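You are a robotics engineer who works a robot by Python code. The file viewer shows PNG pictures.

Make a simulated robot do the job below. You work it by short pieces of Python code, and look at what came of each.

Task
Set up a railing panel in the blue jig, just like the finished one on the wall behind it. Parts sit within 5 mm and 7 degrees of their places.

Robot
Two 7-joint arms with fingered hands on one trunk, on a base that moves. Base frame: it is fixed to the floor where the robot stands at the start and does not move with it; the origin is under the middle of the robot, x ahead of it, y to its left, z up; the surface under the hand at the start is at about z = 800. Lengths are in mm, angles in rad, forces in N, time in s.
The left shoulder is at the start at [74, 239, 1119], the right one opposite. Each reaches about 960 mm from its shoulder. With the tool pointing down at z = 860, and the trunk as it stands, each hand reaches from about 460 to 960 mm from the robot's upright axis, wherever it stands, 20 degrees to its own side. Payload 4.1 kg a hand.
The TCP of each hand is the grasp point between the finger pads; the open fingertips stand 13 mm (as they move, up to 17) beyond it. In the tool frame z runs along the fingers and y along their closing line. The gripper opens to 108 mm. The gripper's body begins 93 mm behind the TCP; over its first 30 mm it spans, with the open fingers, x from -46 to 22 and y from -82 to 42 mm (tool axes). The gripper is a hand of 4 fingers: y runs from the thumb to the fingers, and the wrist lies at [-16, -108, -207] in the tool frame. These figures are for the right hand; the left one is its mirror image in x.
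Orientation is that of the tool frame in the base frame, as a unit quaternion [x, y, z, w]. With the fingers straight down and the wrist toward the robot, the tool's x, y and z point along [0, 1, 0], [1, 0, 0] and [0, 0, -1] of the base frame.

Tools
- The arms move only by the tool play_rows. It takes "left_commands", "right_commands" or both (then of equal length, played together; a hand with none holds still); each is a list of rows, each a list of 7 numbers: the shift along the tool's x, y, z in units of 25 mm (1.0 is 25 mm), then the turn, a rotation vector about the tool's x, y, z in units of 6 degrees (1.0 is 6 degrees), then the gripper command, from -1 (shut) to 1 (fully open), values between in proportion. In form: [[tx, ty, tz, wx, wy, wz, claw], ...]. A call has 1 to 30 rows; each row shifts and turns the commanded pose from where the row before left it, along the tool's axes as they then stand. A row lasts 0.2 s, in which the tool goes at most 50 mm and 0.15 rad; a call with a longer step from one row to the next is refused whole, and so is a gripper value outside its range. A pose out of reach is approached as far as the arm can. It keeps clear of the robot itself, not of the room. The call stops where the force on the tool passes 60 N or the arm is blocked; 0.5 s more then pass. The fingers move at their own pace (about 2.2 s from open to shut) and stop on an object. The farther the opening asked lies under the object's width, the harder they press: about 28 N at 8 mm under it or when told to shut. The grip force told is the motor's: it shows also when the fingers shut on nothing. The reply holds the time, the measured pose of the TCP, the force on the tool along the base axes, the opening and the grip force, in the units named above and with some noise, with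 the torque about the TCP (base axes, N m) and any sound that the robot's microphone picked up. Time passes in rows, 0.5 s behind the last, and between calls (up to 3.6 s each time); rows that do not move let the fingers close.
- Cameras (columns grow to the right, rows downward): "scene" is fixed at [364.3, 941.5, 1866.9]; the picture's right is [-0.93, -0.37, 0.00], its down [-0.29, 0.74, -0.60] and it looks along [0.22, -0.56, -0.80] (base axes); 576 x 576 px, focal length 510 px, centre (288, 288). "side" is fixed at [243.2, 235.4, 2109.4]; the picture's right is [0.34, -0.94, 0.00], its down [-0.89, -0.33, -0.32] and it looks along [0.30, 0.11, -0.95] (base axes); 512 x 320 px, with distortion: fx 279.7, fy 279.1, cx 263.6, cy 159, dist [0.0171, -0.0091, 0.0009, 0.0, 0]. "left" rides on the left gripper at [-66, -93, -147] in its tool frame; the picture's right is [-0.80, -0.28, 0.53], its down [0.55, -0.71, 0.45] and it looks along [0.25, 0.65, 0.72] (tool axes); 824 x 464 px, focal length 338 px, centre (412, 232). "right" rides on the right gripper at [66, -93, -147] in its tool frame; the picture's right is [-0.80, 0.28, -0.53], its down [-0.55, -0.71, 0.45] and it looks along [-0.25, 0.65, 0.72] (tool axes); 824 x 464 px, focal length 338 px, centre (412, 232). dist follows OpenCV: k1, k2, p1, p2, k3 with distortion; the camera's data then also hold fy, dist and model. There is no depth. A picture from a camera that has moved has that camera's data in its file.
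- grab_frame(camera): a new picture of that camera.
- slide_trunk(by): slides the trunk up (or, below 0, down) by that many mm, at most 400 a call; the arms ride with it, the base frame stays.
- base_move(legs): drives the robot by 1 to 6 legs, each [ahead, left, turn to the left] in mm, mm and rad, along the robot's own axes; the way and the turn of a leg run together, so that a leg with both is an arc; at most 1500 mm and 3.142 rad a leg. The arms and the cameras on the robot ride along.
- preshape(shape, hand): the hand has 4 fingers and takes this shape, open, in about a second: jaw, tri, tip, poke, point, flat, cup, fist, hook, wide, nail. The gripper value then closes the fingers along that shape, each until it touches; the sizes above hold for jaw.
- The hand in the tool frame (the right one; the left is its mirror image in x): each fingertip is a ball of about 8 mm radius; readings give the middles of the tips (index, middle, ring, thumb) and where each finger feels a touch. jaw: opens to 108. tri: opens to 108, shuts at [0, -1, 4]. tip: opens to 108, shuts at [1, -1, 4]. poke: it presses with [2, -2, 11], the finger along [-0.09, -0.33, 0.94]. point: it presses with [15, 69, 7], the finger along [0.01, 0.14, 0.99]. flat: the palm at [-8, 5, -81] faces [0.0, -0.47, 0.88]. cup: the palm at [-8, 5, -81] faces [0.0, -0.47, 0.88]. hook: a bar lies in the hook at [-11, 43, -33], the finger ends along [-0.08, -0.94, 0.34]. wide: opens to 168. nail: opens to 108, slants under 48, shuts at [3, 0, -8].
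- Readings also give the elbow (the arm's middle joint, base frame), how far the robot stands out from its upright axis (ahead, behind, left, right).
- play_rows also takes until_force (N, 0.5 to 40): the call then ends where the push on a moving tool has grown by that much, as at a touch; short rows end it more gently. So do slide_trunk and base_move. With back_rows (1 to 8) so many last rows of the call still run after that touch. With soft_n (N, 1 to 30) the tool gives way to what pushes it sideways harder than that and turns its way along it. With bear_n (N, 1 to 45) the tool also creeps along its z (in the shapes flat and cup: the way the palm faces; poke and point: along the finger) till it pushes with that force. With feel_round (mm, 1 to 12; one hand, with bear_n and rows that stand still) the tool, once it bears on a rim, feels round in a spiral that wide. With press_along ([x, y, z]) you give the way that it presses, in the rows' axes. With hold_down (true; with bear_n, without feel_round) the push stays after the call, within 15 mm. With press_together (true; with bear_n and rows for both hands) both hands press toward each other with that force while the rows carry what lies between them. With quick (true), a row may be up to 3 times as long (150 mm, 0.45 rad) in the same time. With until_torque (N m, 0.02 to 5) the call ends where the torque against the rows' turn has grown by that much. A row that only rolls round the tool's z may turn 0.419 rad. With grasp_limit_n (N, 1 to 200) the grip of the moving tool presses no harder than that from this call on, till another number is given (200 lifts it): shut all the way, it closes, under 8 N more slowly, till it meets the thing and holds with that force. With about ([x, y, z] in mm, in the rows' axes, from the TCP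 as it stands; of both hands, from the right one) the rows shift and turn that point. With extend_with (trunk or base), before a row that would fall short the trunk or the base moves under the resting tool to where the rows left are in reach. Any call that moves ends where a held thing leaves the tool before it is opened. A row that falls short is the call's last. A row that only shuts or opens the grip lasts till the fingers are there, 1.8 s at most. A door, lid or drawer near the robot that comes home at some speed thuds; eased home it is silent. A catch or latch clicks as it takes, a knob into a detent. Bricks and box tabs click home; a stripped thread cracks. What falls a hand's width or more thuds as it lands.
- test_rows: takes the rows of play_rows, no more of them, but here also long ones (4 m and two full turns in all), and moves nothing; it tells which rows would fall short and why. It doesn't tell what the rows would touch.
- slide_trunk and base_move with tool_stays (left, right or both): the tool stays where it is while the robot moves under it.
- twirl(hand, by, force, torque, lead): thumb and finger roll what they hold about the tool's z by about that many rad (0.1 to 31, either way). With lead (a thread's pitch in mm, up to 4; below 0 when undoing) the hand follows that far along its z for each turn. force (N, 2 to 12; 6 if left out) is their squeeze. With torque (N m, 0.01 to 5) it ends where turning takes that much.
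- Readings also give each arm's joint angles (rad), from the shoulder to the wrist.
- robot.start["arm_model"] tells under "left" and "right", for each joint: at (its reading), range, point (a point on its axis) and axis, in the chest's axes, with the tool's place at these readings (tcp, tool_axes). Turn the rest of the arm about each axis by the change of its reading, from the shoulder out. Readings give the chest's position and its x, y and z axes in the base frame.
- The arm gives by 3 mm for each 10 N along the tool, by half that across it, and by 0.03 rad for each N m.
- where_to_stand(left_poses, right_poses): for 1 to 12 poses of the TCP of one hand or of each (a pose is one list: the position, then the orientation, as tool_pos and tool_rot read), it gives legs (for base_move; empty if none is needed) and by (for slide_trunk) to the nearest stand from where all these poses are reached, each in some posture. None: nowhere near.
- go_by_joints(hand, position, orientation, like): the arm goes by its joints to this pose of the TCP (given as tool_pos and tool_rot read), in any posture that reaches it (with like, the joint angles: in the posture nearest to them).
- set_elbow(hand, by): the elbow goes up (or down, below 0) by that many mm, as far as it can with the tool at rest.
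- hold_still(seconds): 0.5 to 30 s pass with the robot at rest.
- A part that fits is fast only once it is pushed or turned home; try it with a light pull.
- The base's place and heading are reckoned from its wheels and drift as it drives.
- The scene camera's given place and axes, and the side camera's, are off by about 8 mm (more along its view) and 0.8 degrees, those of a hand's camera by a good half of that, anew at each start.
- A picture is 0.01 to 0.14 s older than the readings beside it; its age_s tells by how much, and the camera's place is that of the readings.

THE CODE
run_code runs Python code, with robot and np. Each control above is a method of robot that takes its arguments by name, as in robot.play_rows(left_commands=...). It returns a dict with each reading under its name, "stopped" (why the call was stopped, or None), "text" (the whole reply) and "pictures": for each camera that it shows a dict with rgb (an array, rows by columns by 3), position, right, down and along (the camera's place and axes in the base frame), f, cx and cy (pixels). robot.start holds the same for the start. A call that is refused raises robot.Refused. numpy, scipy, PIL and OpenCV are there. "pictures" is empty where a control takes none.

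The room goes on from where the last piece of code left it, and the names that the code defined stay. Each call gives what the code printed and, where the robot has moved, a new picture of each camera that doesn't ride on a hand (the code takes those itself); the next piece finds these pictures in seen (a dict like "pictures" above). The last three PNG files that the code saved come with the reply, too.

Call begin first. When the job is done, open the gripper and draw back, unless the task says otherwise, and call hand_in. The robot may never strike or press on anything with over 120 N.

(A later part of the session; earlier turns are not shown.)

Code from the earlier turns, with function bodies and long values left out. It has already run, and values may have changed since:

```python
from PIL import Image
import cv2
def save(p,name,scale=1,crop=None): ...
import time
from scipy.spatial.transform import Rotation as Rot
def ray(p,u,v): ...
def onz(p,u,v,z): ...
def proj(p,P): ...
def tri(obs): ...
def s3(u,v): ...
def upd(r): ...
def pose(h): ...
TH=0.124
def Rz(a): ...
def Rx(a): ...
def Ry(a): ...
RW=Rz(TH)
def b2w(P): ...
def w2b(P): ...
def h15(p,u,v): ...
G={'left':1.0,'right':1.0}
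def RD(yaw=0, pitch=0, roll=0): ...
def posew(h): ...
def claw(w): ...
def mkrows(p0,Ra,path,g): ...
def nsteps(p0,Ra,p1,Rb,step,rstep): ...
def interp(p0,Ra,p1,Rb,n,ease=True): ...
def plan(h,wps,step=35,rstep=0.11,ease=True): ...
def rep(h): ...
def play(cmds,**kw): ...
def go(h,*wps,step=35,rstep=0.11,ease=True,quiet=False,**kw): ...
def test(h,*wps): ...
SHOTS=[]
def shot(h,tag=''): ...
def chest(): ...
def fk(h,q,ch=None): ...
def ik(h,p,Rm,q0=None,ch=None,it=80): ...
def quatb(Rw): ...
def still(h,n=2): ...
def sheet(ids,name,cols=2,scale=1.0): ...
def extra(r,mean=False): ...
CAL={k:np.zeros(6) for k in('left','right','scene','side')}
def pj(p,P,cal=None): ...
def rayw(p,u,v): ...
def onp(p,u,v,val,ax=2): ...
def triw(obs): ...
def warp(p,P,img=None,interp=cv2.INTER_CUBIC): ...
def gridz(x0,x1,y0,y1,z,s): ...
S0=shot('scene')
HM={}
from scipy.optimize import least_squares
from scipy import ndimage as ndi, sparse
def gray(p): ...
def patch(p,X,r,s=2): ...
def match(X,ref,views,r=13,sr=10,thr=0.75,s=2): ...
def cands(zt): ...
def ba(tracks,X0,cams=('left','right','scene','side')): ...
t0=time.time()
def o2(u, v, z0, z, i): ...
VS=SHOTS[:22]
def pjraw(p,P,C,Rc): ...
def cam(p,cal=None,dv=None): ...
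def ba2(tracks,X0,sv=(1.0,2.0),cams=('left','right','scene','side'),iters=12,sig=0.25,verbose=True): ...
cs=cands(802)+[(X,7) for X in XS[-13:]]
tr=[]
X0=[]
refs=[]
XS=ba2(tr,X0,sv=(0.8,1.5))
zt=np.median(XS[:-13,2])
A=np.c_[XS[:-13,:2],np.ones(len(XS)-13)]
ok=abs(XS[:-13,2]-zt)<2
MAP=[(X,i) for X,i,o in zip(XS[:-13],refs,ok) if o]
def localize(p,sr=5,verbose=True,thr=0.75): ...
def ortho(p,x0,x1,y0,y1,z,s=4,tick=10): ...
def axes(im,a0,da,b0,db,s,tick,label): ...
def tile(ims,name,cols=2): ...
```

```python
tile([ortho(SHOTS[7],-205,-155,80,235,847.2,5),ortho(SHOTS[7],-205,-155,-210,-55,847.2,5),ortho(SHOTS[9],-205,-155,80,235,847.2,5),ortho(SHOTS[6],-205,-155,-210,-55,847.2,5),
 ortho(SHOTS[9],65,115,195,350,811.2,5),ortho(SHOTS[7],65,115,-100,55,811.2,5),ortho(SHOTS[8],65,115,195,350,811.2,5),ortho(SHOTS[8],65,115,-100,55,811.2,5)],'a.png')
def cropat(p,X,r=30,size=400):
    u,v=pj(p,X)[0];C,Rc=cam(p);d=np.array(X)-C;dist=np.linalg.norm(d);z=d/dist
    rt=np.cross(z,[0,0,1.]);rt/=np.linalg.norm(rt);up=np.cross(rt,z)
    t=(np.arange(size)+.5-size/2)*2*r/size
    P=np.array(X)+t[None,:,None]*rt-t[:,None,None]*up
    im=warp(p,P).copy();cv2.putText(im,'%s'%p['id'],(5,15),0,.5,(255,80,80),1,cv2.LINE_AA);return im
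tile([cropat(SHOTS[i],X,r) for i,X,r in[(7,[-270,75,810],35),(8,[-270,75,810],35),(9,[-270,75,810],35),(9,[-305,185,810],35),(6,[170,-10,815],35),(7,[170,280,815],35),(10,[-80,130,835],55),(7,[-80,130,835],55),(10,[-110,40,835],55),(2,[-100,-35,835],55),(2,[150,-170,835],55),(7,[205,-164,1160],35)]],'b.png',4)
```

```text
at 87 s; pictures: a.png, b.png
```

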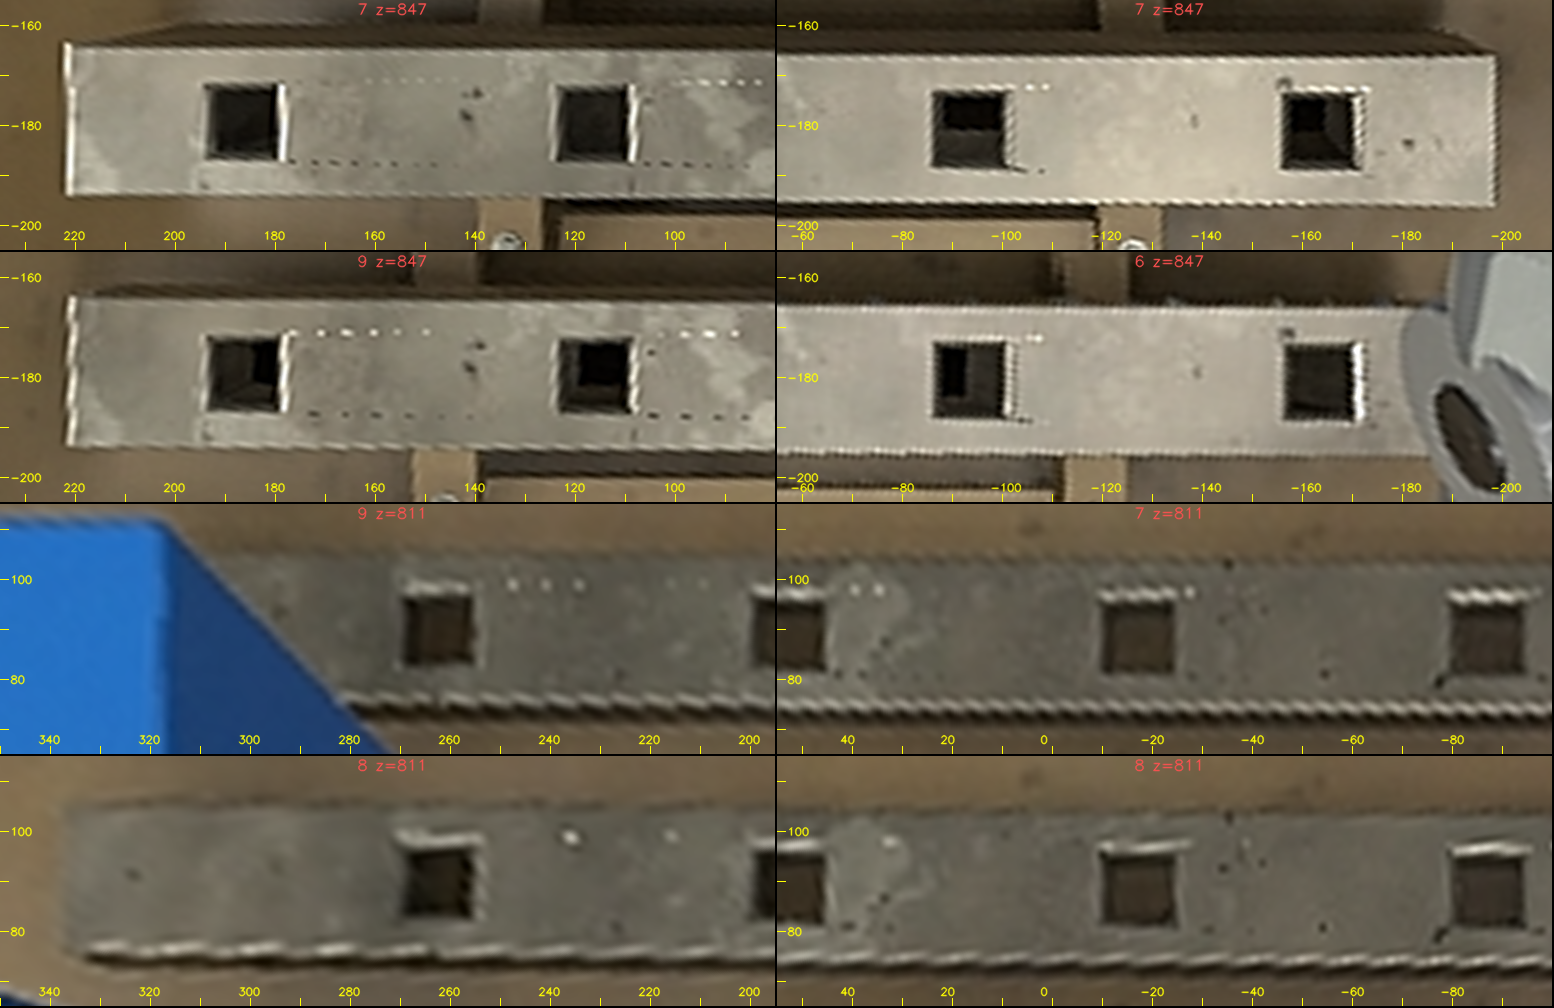

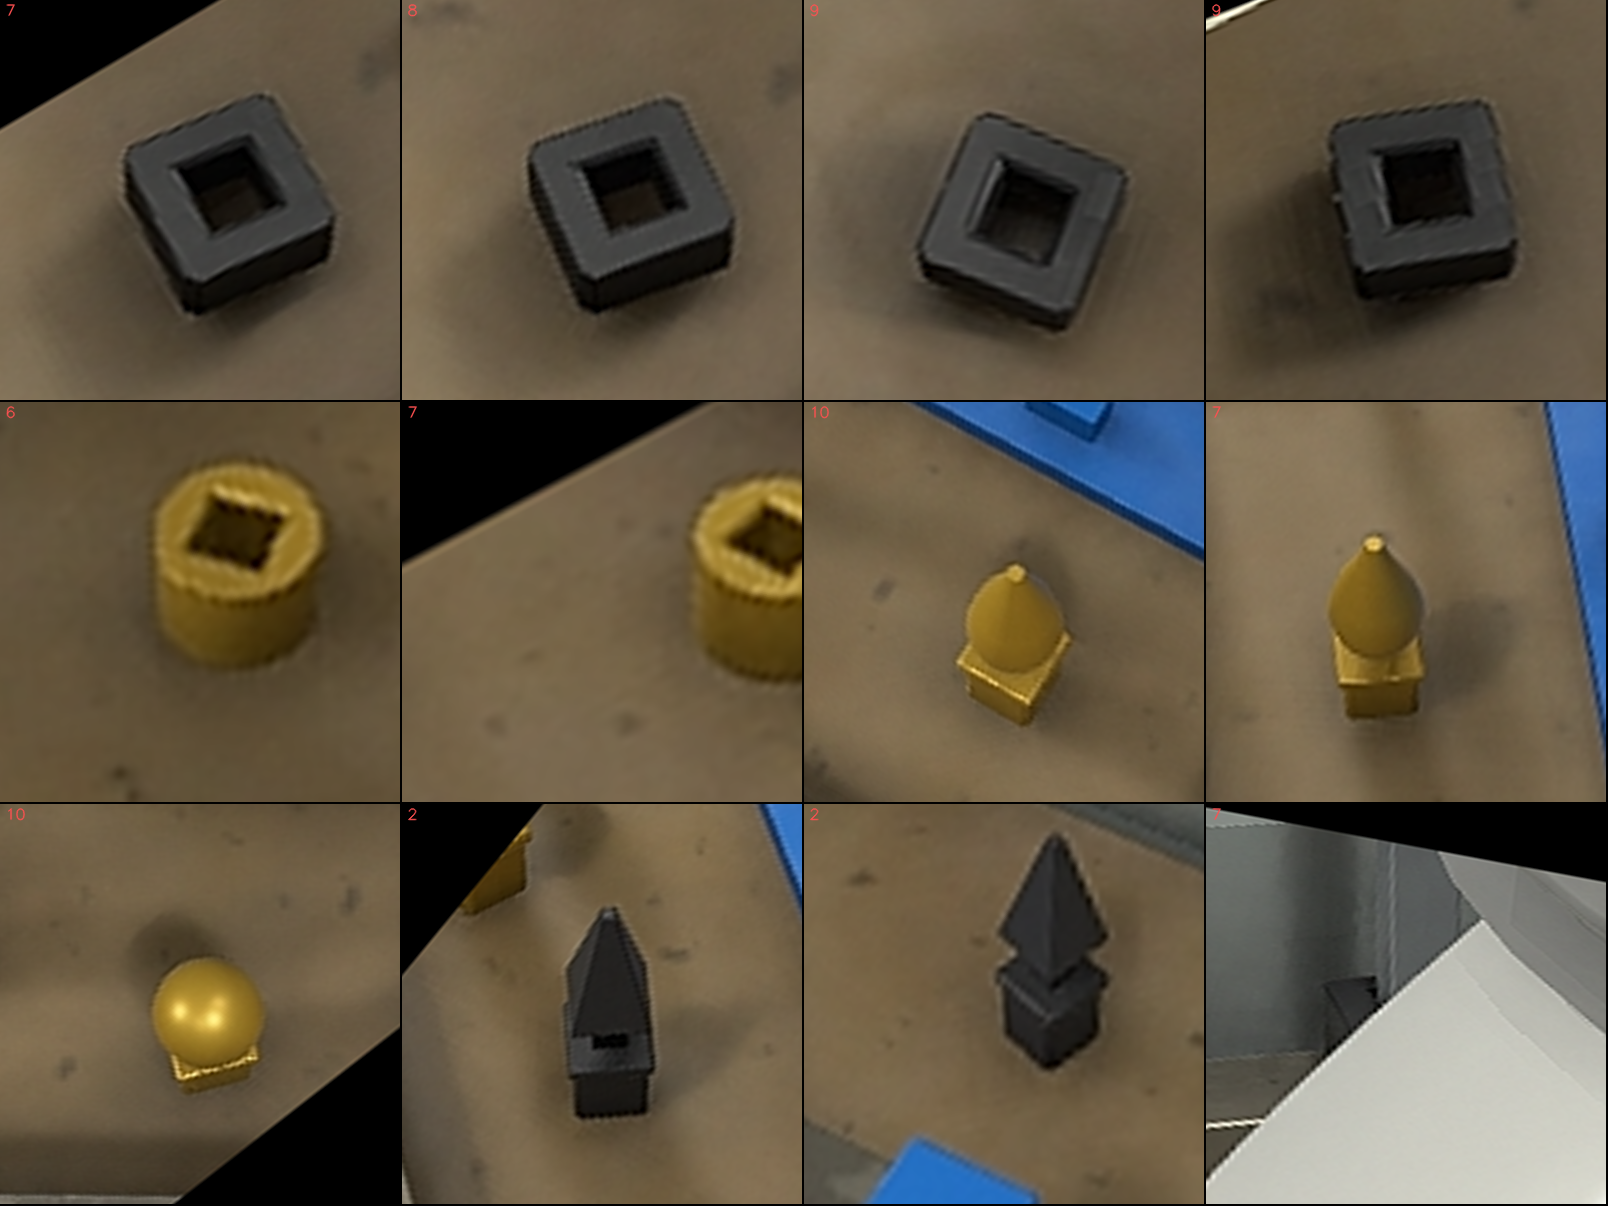

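```python
def imgf(p):
    if 'f32' not in p: p['f32']=cv2.GaussianBlur(np.sqrt(p['rgb'].astype('f4')+8)*16,(0,0),0.6)
    return p['f32']
def sample(p,uv):
    return cv2.remap(imgf(p),(uv[...,0]-.5).astype('f4'),(uv[...,1]-.5).astype('f4'),cv2.INTER_CUBIC)
def poly(P,n=6,close=True,trim=0.15):
    P=np.array(P,float);out=[]
    for a,b in zip(P if close else P[:-1],np.roll(P,-1,0)):
        for t in np.linspace(trim,1-trim,n): out.append(np.r_[a+(b-a)*t,(b-a)/np.linalg.norm(b-a)])
    return np.array(out)
def rect(cx,cy,z,a,b,yaw=0):
    return np.array([[a,b,0],[-a,b,0],[-a,-b,0],[a,-b,0]])/2@Rz(np.radians(yaw)).T+[cx,cy,z]
def circ(cx,cy,z,r,n=24):
    t=np.arange(n)*2*np.pi/n;return np.c_[cx+r*np.cos(t),cy+r*np.sin(t),z+0*t,-np.sin(t),np.cos(t),0*t]
def efit(model,x0,views,free=None,rng=(4,3,2,1.5,1.5),gmin=3,mask=True,prior=None,verbose=True):
    x=np.array(x0,float);free=list(range(len(x))) if free is None else free;xi=x.copy()
    views=[SHOTS[v] if not isinstance(v,dict) else v for v in views]
    for R_ in rng:
        obs=[]
        for p in views:
            M=model(x,p);uv=pj(p,M[:,:3]);t=pj(p,M[:,:3]+M[:,3:6]*.5)-uv;t/=np.linalg.norm(t,axis=1,keepdims=True)+1e-9;n=np.c_[-t[:,1],t[:,0]]
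            H,W=p['rgb'].shape[:2];ok=(uv[:,0]>5)&(uv[:,0]<W-5)&(uv[:,1]>5)&(uv[:,1]<H-5)
            if M.shape[1]>6: ok&=M[:,6]>0
            if mask and p['cam'] in HM: ok&=HM[p['cam']][np.clip(uv[:,1].astype(int),0,H-1),np.clip(uv[:,0].astype(int),0,W-1)]>0
            s=np.arange(-R_,R_+.01,.1);P=uv[:,None]+n[:,None]*s[None,:,None]
            g=np.linalg.norm(sum(sample(p,P+n[:,None]*.5+k*t[:,None])-sample(p,P-n[:,None]*.5+k*t[:,None]) for k in(-1,0,1))/3,axis=2)
            j=g.argmax(1);gm=g.max(1);ok&=(gm>gmin)&(j>0)&(j<len(s)-1)
            obs.append((p,ok,uv+n*s[j][:,None],n,np.minimum(gm/15,1)))
        def res(y):
            z=x.copy();z[free]=y
            r=np.concatenate([(((pj(p,model(z,p)[:,:3])-q)*n).sum(1)*w)[ok] for p,ok,q,n,w in obs])
            return np.r_[r,(y-xi[free])*(0.01 if prior is None else 0.3/np.array(prior)[free])]
        s_=least_squares(res,x[free],loss='cauchy',f_scale=0.4);x[free]=s_.x
    if verbose: print(np.round(x,2).tolist(),'n',len(s_.fun)-len(free),'mad %.2f'%np.median(abs(s_.fun)))
    return x
def overlay(p,M,X,r=30,size=400):
    if not isinstance(p,dict): p=SHOTS[p]
    im=cropat(p,X,r,size);C,Rc=cam(p);X=np.array(X,float);d=X-C;dist=np.linalg.norm(d);z=d/dist
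    rt=np.cross(z,[0,0,1.]);rt/=np.linalg.norm(rt);up=np.cross(rt,z)
    if M is not None:
      for m in M:
        if len(m)>6 and m[6]<=0: continue
        v=m[:3]-C;v=v*dist/(v@z)
        cv2.circle(im,(int(size/2+v@rt*size/2/r),int(size/2-v@up*size/2/r)),1,(255,0,0),-1)
    return im
HV=list(range(21))
jp=efit(lambda x,p:poly(rect(x[0],x[1],x[2],x[3],x[4],x[5]),20,trim=.05),[13.2,10.5,810,80,521,-0.24],HV)
def railm(x,p):
    cx,cy,z,a,b,yaw,hs,pit=x;u=Rz(np.radians(yaw))[:,1]
    return np.vstack([poly(rect(cx,cy,z,a,b,yaw),14,trim=.1)]+[poly(rect(cx+u[0]*k*pit,cy+u[1]*k*pit,z,hs,hs,yaw),3,trim=.25) for k in np.arange(6)-2.5])
br=efit(railm,[-180.1,11.8,847.2,30,420,-0.2,14.5,70],range(11))
trl=efit(railm,[88.9,87.8,811.2,30,500,-0.1,15,70],range(11))
print(triw([(9,352,551-464),(10,1026-824,622-464),(8,1199-824,52)]),triw([(9,388,574-464),(10,1070-824,628-464),(8,1226-824,63)]))
pl=efit(lambda x,p:poly(rect(*x,-.24),6),[14.2,256,972,36,30],[8,9,10,11,19,20],rng=(8,5,3,2,2))
pr=efit(lambda x,p:poly(rect(*x,-.24),6),[12.2,-235,pl[2],36,30],[0,1,2,3,4,16,17,18],rng=(8,5,3,2,2))
tile([overlay(i,poly(rect(*pl,-.24),6),pl[:3],40) for i in(8,9,10,20)]+[overlay(i,poly(rect(*pr,-.24),6),pr[:3],40) for i in(1,2,3,17)],'a.png',4)
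```

```text
[11.75, 9.91, 811.91, 80.01, 523.12, -0.28] n 936 mad 0.19
[-180.19, 11.34, 847.96, 29.58, 419.54, -0.27, 14.19, 69.84] n 947 mad 0.11
[88.86, 87.45, 811.34, 29.88, 499.05, -0.3, 13.94, 69.85] n 940 mad 0.10
(array([ -5.3, 267.7, 970. ]), [0.7, 2.7, 2.4]) (array([ 15.4, 228.8, 998.8]), [2.7, 2.5, 3.7])
[13.1, 252.59, 970.48, 35.37, 29.19] n 136 mad 0.16
[9.78, -232.62, 971.47, 35.44, 29.73] n 173 mad 0.18
at 87 s; pictures: a.png
```

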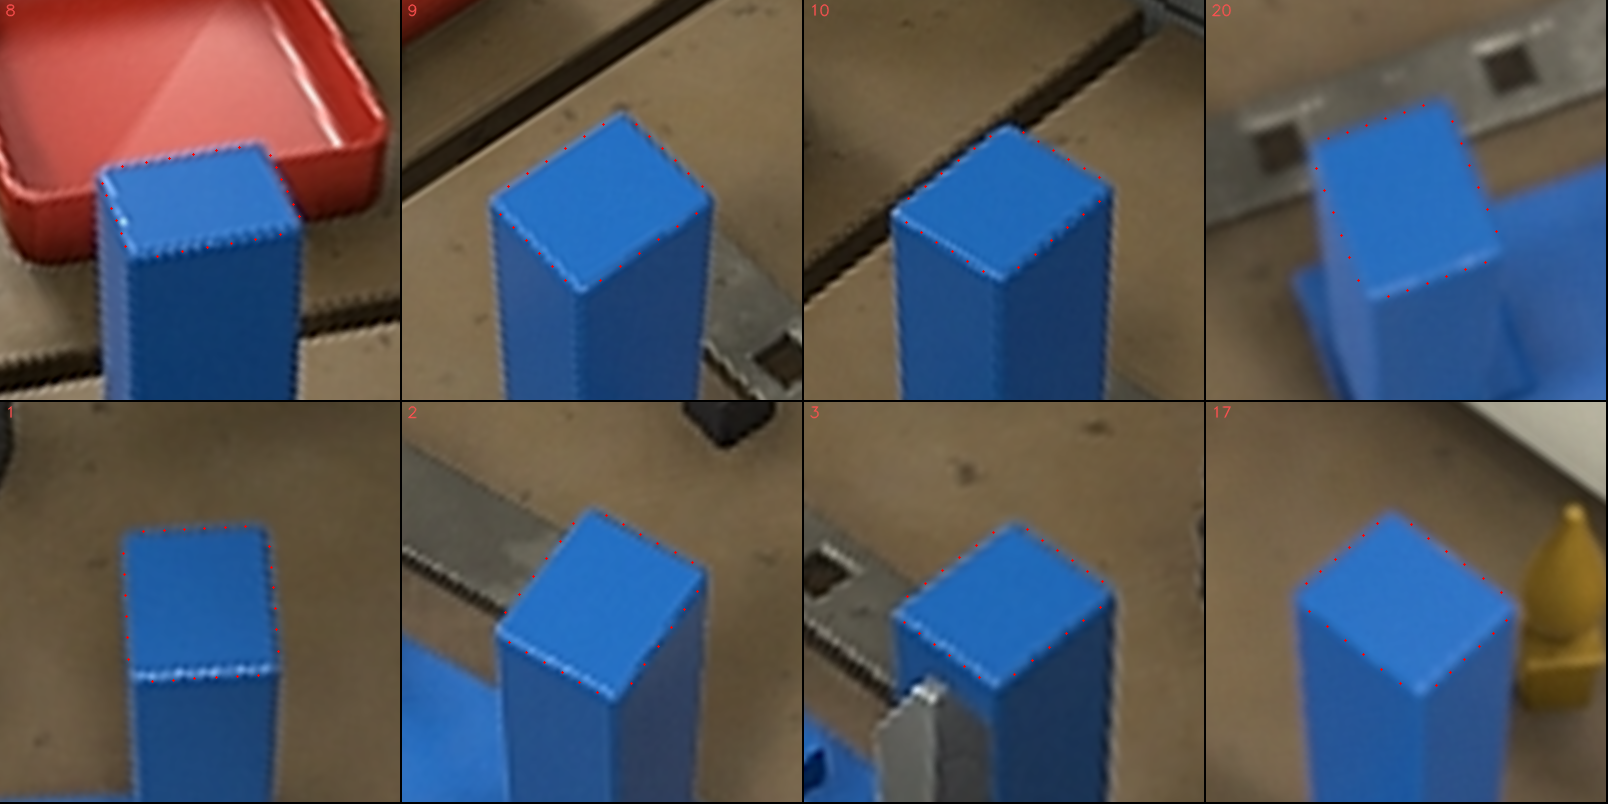

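```python
_old=[(w2b(X),i) for X,i in MAP];_p=[w2b(v[:3]) for v in(br,trl)]
OW=w2b([11.65,9.95,0]);TH+=np.radians(-0.3);RW=Rz(TH)
MAP=[(b2w(X),i) for X,i in _old]
br[:3]=b2w(_p[0]);br[5]+=.3;trl[:3]=b2w(_p[1]);trl[5]+=.3;print(br,trl,OW,TH)
tipsR=[triw([(2,397/1.5,273/1.5),(3,285,58),(18,1573-824,8)]),triw([(2,326/1.5,398/1.5),(3,230,118),(1,489/1.5,580/1.5)]),triw([(2,229/1.5,503/1.5),(3,161,128)])]
print(tipsR)
baseR=[onp(SHOTS[3],u,v,842) for u,v in((273,158),(233,178),(189,200))];print(baseR)
print(triw([(2,384/1.5,370/1.5),(3,273,158),(17,564,105)]),triw([(2,338/1.5,432/1.5),(3,233,178),(17,629,107)]),triw([(2,293/1.5,497/1.5),(3,189,200),(17,705,109)]))
print(triw([(9,115,557-464),(11,559,295)]),triw([(9,188,556-464),(11,527,262)]),triw([(9,254,555-464),(10,897-824,670-464),(11,499,232)]))
print(triw([(10,886-824,505-464),(11,468,190),(21,*s3(676,1215))]))
tile([cropat(SHOTS[i],X,r) for i,X,r in[(18,tipsR[0][0],25),(3,tipsR[0][0],25),(2,tipsR[0][0],25),(1,tipsR[0][0],25),(2,tipsR[1][0],25),(2,tipsR[2][0],25),(3,tipsR[2][0],25),(10,[-115,327,1070],25),(10,[-115,327,842],25),(9,[-180,327,842],25),(2,baseR[1],25),(3,baseR[2],25)]],'a.png',4)
```

```text
[-191.8    0.4  848.    29.6  419.5    0.    14.2   69.8] [ 76.8  77.9 811.3  29.9 499.    0.   13.9  69.9] [676.3 405.3   0. ] 0.11876401224401702
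[(array([-101.4, -322.8, 1092.7]), [2.4, 1.4, 1.1]), (array([-169.4, -324.5, 1024.4]), [1.0, 0.6, 0.9]), (array([-240.2, -323.5, 1055.2]), [1.1, 1.1])]
[array([ -95.8, -324. ,  842. ]), array([-169.4, -323. ,  842. ]), array([-240.5, -322.1,  842. ])]
(array([-100.1, -325.4,  848.1]), [2.7, 2.2, 0.5]) (array([-171.2, -325.2,  847.8]), [1.8, 0.5, 1.3]) (array([-239.5, -325.8,  848. ]), [3.1, 2.1, 1.0])
(array([-239.3,  324.6,  847. ]), [1.7, 1.7]) (array([-169.7,  324.7,  848.8]), [3.0, 3.0]) (array([-99. , 324.3, 850.9]), [2.5, 1.0, 3.0])
(array([-101.5,  321.5, 1060.2]), [1.6, 1.3, 2.0])
at 87 s; pictures: a.png
```

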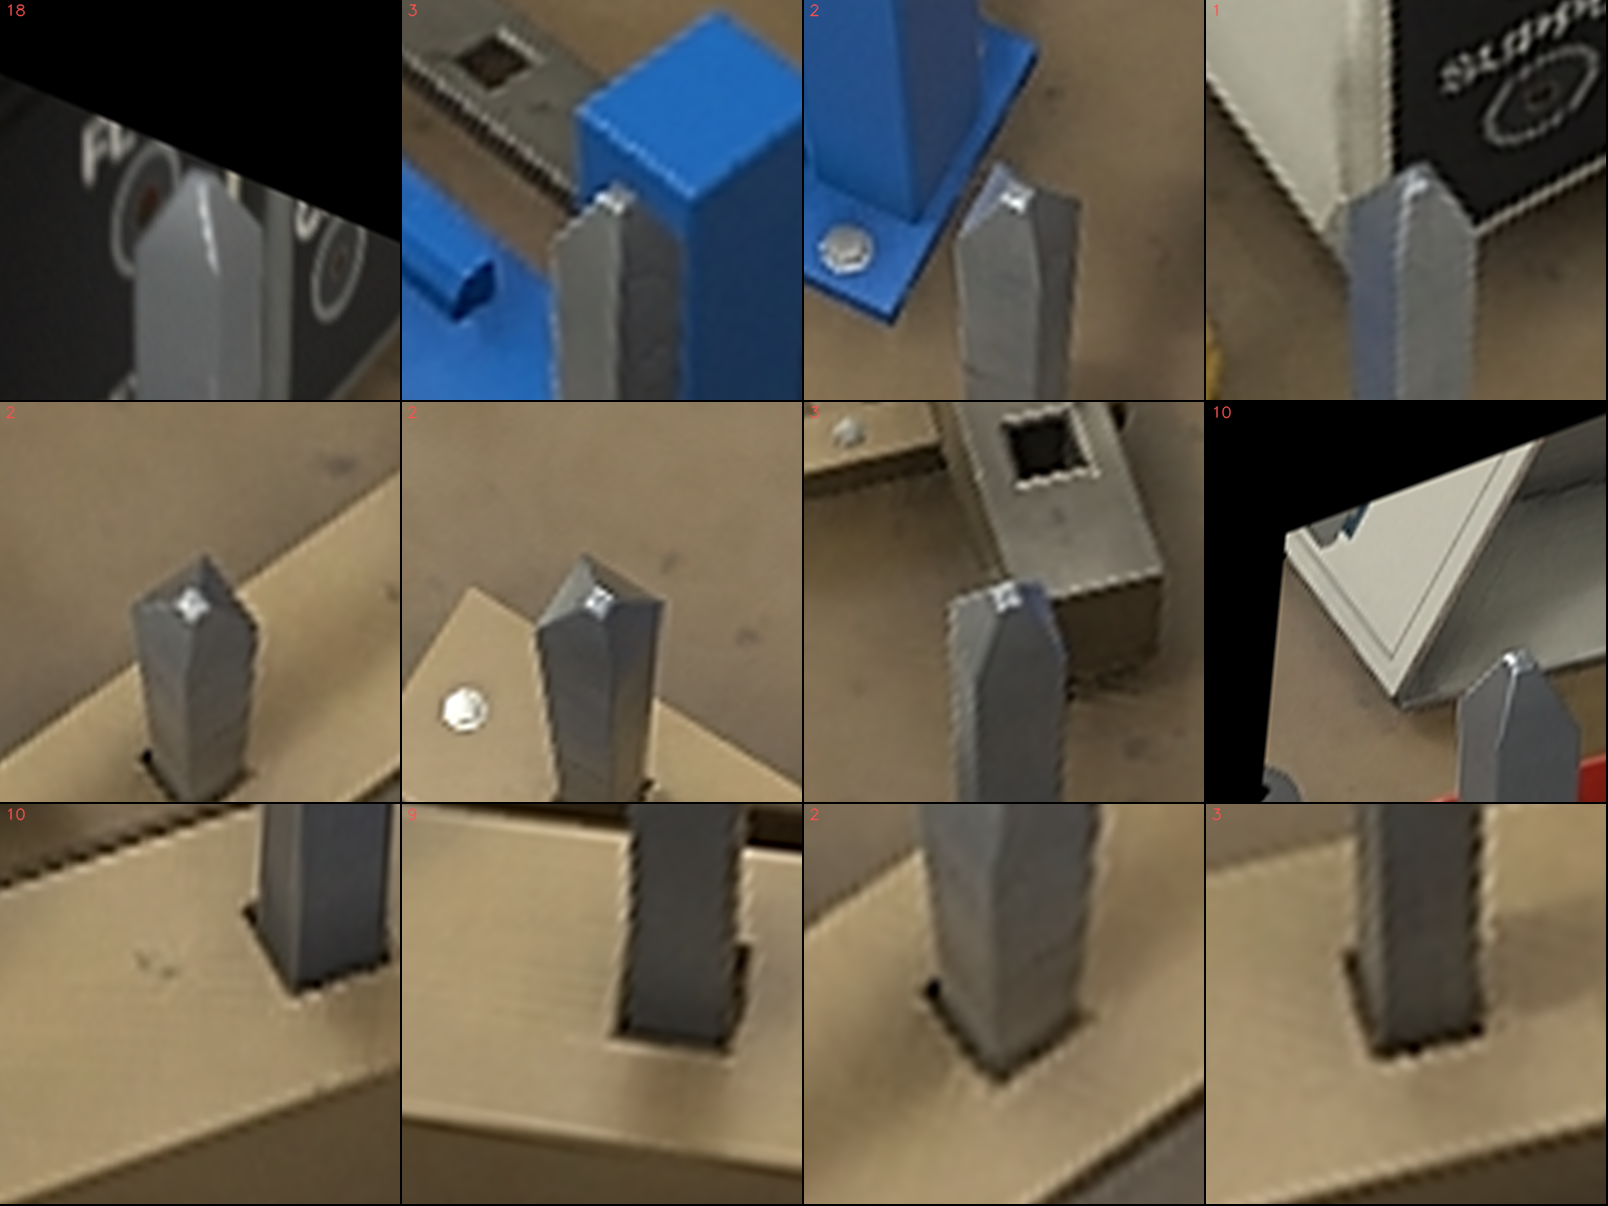

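```python
def frame(axis,yaw):
    a=np.array(axis,float);a/=np.linalg.norm(a);v=np.cross([0,0,1.],a);s=np.linalg.norm(v)
    return Rot.from_rotvec(v/(s+1e-12)*np.arcsin(min(s,1))).as_matrix()@Rz(np.radians(yaw))
def convex_edges(V,F,C,dens=5,sil=False,skip=None):
    V=np.array(V);cen=V.mean(0);ed={}
    for f in F:
        n=np.cross(V[f[1]]-V[f[0]],V[f[2]]-V[f[1]]);n*=np.sign(n@(V[f[0]]-cen));vis=n@(C-V[f[0]])>0
        for a,b in zip(f,f[1:]+f[:1]): ed.setdefault((min(a,b),max(a,b)),[]).append(vis)
    out=[]
    for (a,b),v in ed.items():
        n=dens(a,b) if callable(dens) else dens
        if n==0: continue
        M=poly([V[a],V[b]],n,False);ok=(sum(v)==1) if sil else any(v)
        out.append(np.c_[M,np.full(n,float(ok))])
    return np.vstack(out)
def loft(rings):
    V=np.vstack(rings);n=len(rings[0]);F=[list(range(n)),list(range(len(V)-n,len(V)))]
    for k in range(len(rings)-1):
        for i in range(n): F.append([k*n+i,k*n+(i+1)%n,(k+1)*n+(i+1)%n,(k+1)*n+i])
    return V,F
def barm(x,p,zb=852):
    bx,by,tx,ty,tz,yaw,a,tl,ts=x;T=np.array([tx,ty,tz]);B=np.array([bx,by,zb]);Q=frame(T-B,yaw);Ln=np.linalg.norm(T-B)
    V,F=loft([rect(0,0,0,a,a),rect(0,0,Ln-tl,a,a),rect(0,0,Ln,ts,ts)]);V=V@Q.T+B
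    return convex_edges(V,F,cam(p)[0],lambda i,j:14 if(i<4 and j==i+4) else(4 if j==i+4 else(1 if i>=8 else 0)),sil=True)
BAR={}
for n,(x,y,z),vs in[('Rtall',(-100,-325,1092),[1,2,3,17,18,21]),('Rshort',(-170,-325,1024),[1,2,3,4,17,16,21]),('Rmid',(-240,-325,1058),[2,3,4,17,21]),('Lmid',(-100,325,1058),[9,10,11,20,21,8]),('Lshort',(-170,325,1024),[9,11,12,20,21,8]),('Ltall',(-240,325,1092),[9,11,12,20,21,8])]:
    print(n,end=' ');BAR[n]=efit(barm,[x,y,x,y,z,0,12,14,3],vs,rng=(4,3,2,2),prior=[2,2,3,3,10,5,1,3,1])
tile([overlay(i,barm(BAR[n],SHOTS[i]),BAR[n][2:5]-[0,0,15],30) for n,i in[('Rtall',18),('Rtall',3),('Rshort',2),('Rmid',3),('Lmid',10),('Lshort',20),('Lshort',11),('Ltall',20)]],'a.png',4)
OB={}
def ptri(*o): return triw(o)
print('k1',ptri((5,160,735-464),(6,963-824,765-464),(7,45,192),(9,125,796-464)))
print('k2',ptri((5,39,715-464),(8,901-824,80),(9,61,705-464)))
print('k4',ptri((2,417/1.5,545/1.5),(3,249,263),(17,699,28)))
print('k3',ptri((3,259,386),(21,*s3(1200,445))))
print('c2',ptri((5,393,545-464),(6,1271-824,574-464),(15,398,1096-928)))
print('c1',ptri((7,389,20),(8,1270-824,162),(9,446,597-464),(20,1246-824,684-464)))
print('ball1',ptri((5,262,654-464),(7,213,189),(9,280,793-464),(15,589,1185-928)))
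print('ball2',ptri((2,545/1.5,510/1.5),(3,331,273),(21,*s3(1006,437))))
print('fl1',ptri((5,212,589-464),(7,215,102),(8,1091-824,159),(10,1028-824,798-464)))
print('fl2',ptri((2,470/1.5,268/1.5),(17,464,79),(18,1459-824,161)))
print('sp1',ptri((2,415/1.5,93/1.5),(1,471/1.5,266/1.5),(15,421,980-928)))
print('sp2',ptri((2,62/1.5,181/1.5),(7,252,253),(1,161/1.5,371/1.5),(20,1534-824,545-464)))
```

```text
Rtall [-99.73, -324.48, -100.29, -324.63, 1093.89, 0.06, 11.87, 7.8, 3.77] n 196 mad 0.19
Rshort [-169.58, -324.57, -169.88, -324.17, 1023.04, -1.77, 11.86, 13.44, 2.76] n 199 mad 0.10
Rmid [-239.52, -324.4, -239.79, -324.83, 1056.43, -0.63, 11.76, 13.18, 2.3] n 143 mad 0.10
Lmid [-99.62, 323.98, -99.8, 324.15, 1059.59, -0.32, 11.78, 9.65, 2.51] n 162 mad 0.16
Lshort [-169.64, 324.39, -169.7, 324.01, 1024.01, -1.35, 11.55, 14.0, 3.0] n 136 mad 0.10
Ltall [-239.42, 324.02, -239.53, 324.17, 1083.84, -1.74, 11.66, 14.13, 2.92] n 106 mad 0.15
k1 (array([-275.2,   68.2,  821.3]), [0.9, 0.2, 0.3, 1.1])
k2 (array([-315.8,  176.1,  816.2]), [1.6, 2.3, 1.0])
k4 (array([-227.9, -447. ,  815.4]), [0.4, 0.5, 0.7])
k3 (array([-326.8, -609. ,  818.1]), [0.1, 0.1])
c2 (array([157.2, -24. , 835.5]), [1.1, 2.0, 1.6])
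c1 (array([183.5, 258.2, 825. ]), [1.5, 2.7, 1.3, 2.1])
ball1 (array([-128.6,   28.3,  852.8]), [0.2, 0.5, 0.9, 1.6])
ball2 (array([-143. , -540.3,  848.7]), [1.4, 0.9, 0.6])
fl1 (array([-102.1,  110.7,  887.5]), [1.2, 0.6, 0.3, 1.0])
fl2 (array([  24. , -335.8,  887.5]), [0.1, 0.4, 0.4])
sp1 (array([ 157.1, -183.3,  887.7]), [2.4, 0.7, 1.8])
sp2 (array([-111.4,  -54. ,  890. ]), [0.9, 2.9, 1.4, 1.1])
at 87 s; pictures: a.png
```

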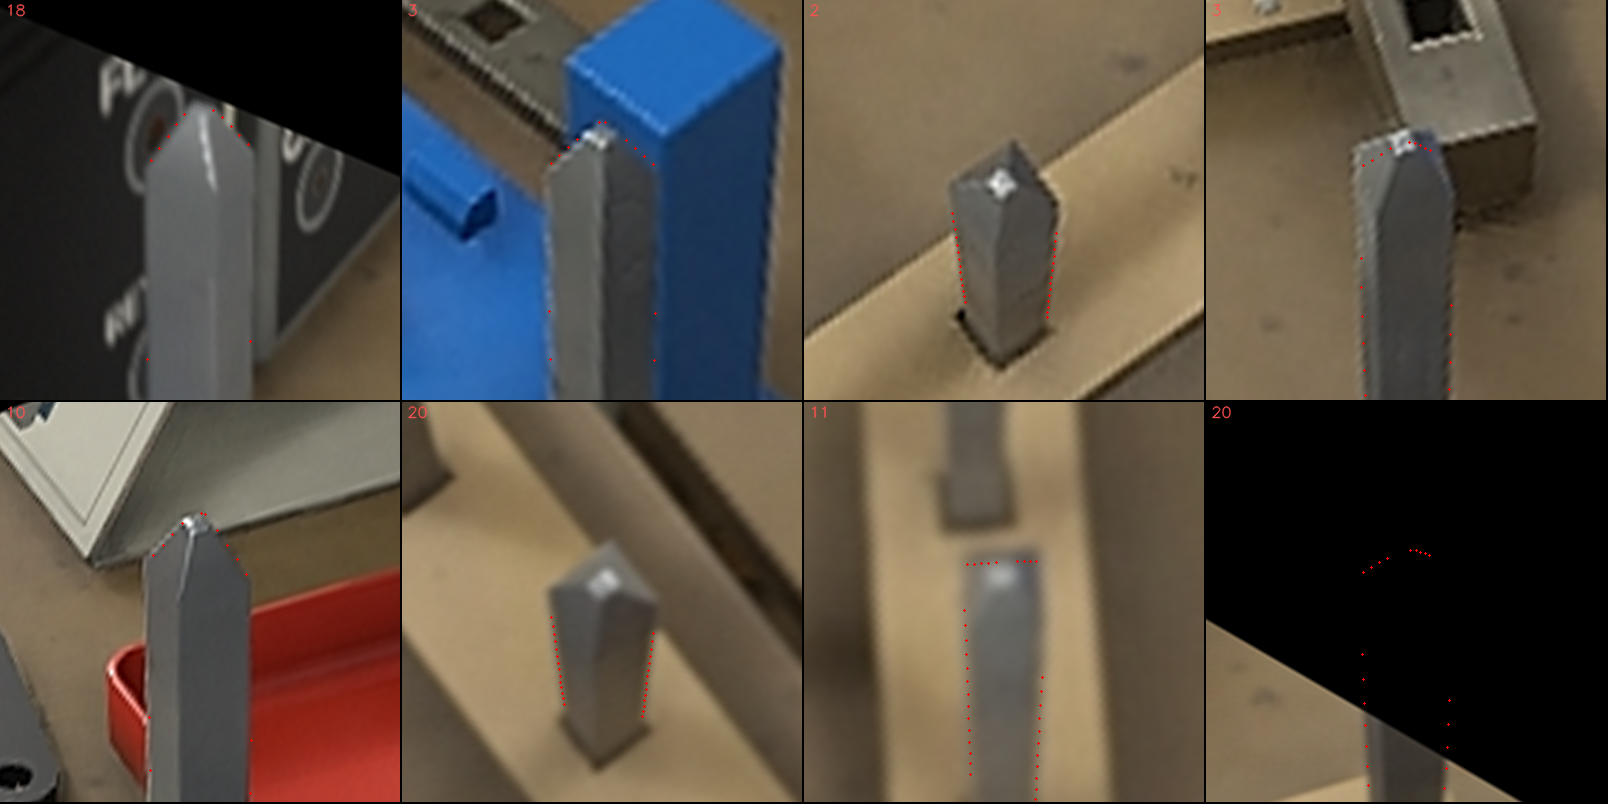

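```python
ZT=802.2
def blackm(x,p):
    cx,cy,z,yaw,a,hs=x[:6]
    V,F=loft([rect(cx,cy,z-15,a,a,yaw),rect(cx,cy,z,a,a,yaw)])
    M=convex_edges(V,F,cam(p)[0],lambda i,j:6 if(i>=4) else 0)
    return np.vstack([M,np.c_[poly(rect(cx,cy,z,hs,hs,yaw),4,trim=.2),np.ones(16)]])
def goldm(x,p):
    cx,cy,z,yaw,d,hs=x[:6];C=cam(p)[0];c=circ(cx,cy,z,d/2)
    return np.vstack([c,poly(rect(cx,cy,z,hs,hs,yaw),4,trim=.2)])
def score(model,x,views):
    s=0
    for p in views:
        p=SHOTS[p] if not isinstance(p,dict) else p
        M=model(x,p);uv=pj(p,M[:,:3]);t=pj(p,M[:,:3]+M[:,3:6]*.5)-uv;t/=np.linalg.norm(t,axis=1,keepdims=True)+1e-9;n=np.c_[-t[:,1],t[:,0]]
        g=np.linalg.norm(sample(p,(uv+n)[None])-sample(p,(uv-n)[None]),axis=2)[0]
        s+=np.sqrt(g[M[:,6]>0] if M.shape[1]>6 else g).mean()
    return s
def yawinit(model,x,views,k=3):
    x=np.array(x,float);sc=[]
    for a in range(-45,45,3): x[k]=a;sc.append(score(model,x,views))
    x[k]=-45+3*np.argmax(sc);return x
VV=dict(k1=[5,6,7,8,9,14,15],k2=[5,8,9,4,13,11],k4=[2,3,4,17],k3=[3,21],c2=[0,1,2,5,6,10,14,15,16,19],c1=[0,1,7,8,9,10,20,11])
for n,(x,y) in dict(k1=(-275.2,68.2),k2=(-315.8,176.1),k4=(-227.9,-447),k3=(-326.8,-609)).items():
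    print(n,end=' ');x0=yawinit(blackm,[x,y,818.5,0,30,14.5],VV[n]);OB[n]=efit(blackm,x0,VV[n],rng=(2.5,2,1.5,1.5),prior=[5,5,2,20,1,1])
for n,(x,y) in dict(c2=(158,-24),c1=(182,257)).items():
    print(n,end=' ');x0=yawinit(goldm,[x,y,832,0,28,14.5],VV[n]);OB[n]=efit(goldm,x0,VV[n],rng=(3,2,1.5,1.5),prior=[5,5,5,20,2,1])
tile([overlay(i,(blackm if n[0]=='k' else goldm)(OB[n],SHOTS[i]),OB[n][:3],30) for n in OB for i in VV[n][:2]],'a.png',4)
def finm(x,p):
    cx,cy,z,yaw,a,fa,h,ft=x[:8];C=cam(p)[0]
    V,F=loft([rect(cx,cy,z,a,a,yaw),rect(cx,cy,z+h*.6,a,a,yaw)])
    M1=convex_edges(V,F,C,lambda i,j:5 if j<4 else(4 if i<4 else 0),sil=True)
    V,F=loft([rect(cx,cy,z+h,fa,fa,yaw),rect(cx,cy,z+h+ft,fa,fa,yaw)])
    M2=convex_edges(V,F,C,lambda i,j:5 if i>=4 else 0)
    d=(C-[cx,cy,0])[:2];d/=np.linalg.norm(d);M2[:,6]*=((M2[:,:2]-[cx,cy])@d>2)
    return np.vstack([M1,M2])
VV.update(fl1=[4,5,6,7,8,10,11,12,16,0],fl2=[1,2,3,17,18],sp1=[0,1,2,3,4,5,15,19,20],sp2=[1,2,3,4,5,10,11,12,19,20],ball1=[1,4,5,7,8,10,11,19,20],ball2=[2,3,5,21])
for n,(x,y) in dict(fl1=(-102.1,110.7),fl2=(24,-335.8),sp1=(157.1,-183.3),sp2=(-111.4,-54),ball1=(-128.6,28.3),ball2=(-143,-540.3)).items():
    print(n,end=' ');x0=yawinit(finm,[x,y,ZT,0,21,25,28,3],VV[n]);OB[n]=efit(finm,x0,VV[n],free=[0,1,3,4,5,6],rng=(2.5,2,1.5,1.5),prior=[3,3,2,20,1,1,3,1])
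tile([overlay(i,finm(OB[n],SHOTS[i]),OB[n][:3]+[0,0,35],45) for n in list(OB)[6:] for i in VV[n][:2]],'b.png',4)
```

```text
k1 [-278.13, 67.2, 815.79, -19.99, 28.99, 14.06] n 277 mad 0.32
k2 [-316.66, 176.64, 815.37, -20.14, 28.85, 14.48] n 226 mad 0.12
k4 [-228.87, -447.61, 812.14, 3.55, 31.04, 15.66] n 144 mad 0.18
k3 [-328.65, -612.37, 818.08, 13.33, 29.75, 15.01] n 76 mad 0.22
c2 [166.6, -25.85, 824.14, -21.38, 29.13, 12.82] n 400 mad 0.19
c1 [185.7, 258.02, 824.18, -73.88, 29.13, 12.98] n 314 mad 0.20
fl1 [-101.33, 110.41, 802.2, 0.1, 20.09, 22.83, 24.28, 3.0] n 244 mad 0.22
fl2 [26.61, -336.97, 802.2, -43.2, 19.98, 23.99, 24.32, 3.0] n 128 mad 0.23
sp1 [157.32, -184.52, 802.2, -18.51, 19.45, 23.89, 24.49, 3.0] n 221 mad 0.11
sp2 [-111.55, -52.87, 802.2, -11.62, 20.02, 23.91, 25.39, 3.0] n 246 mad 0.21
ball1 [-127.96, 26.6, 802.2, 15.07, 19.77, 23.33, 24.61, 3.0] n 222 mad 0.34
ball2 [-142.17, -542.47, 802.2, -27.68, 19.58, 23.98, 24.18, 3.0] n 65 mad 0.31
at 87 s; pictures: a.png, b.png
```

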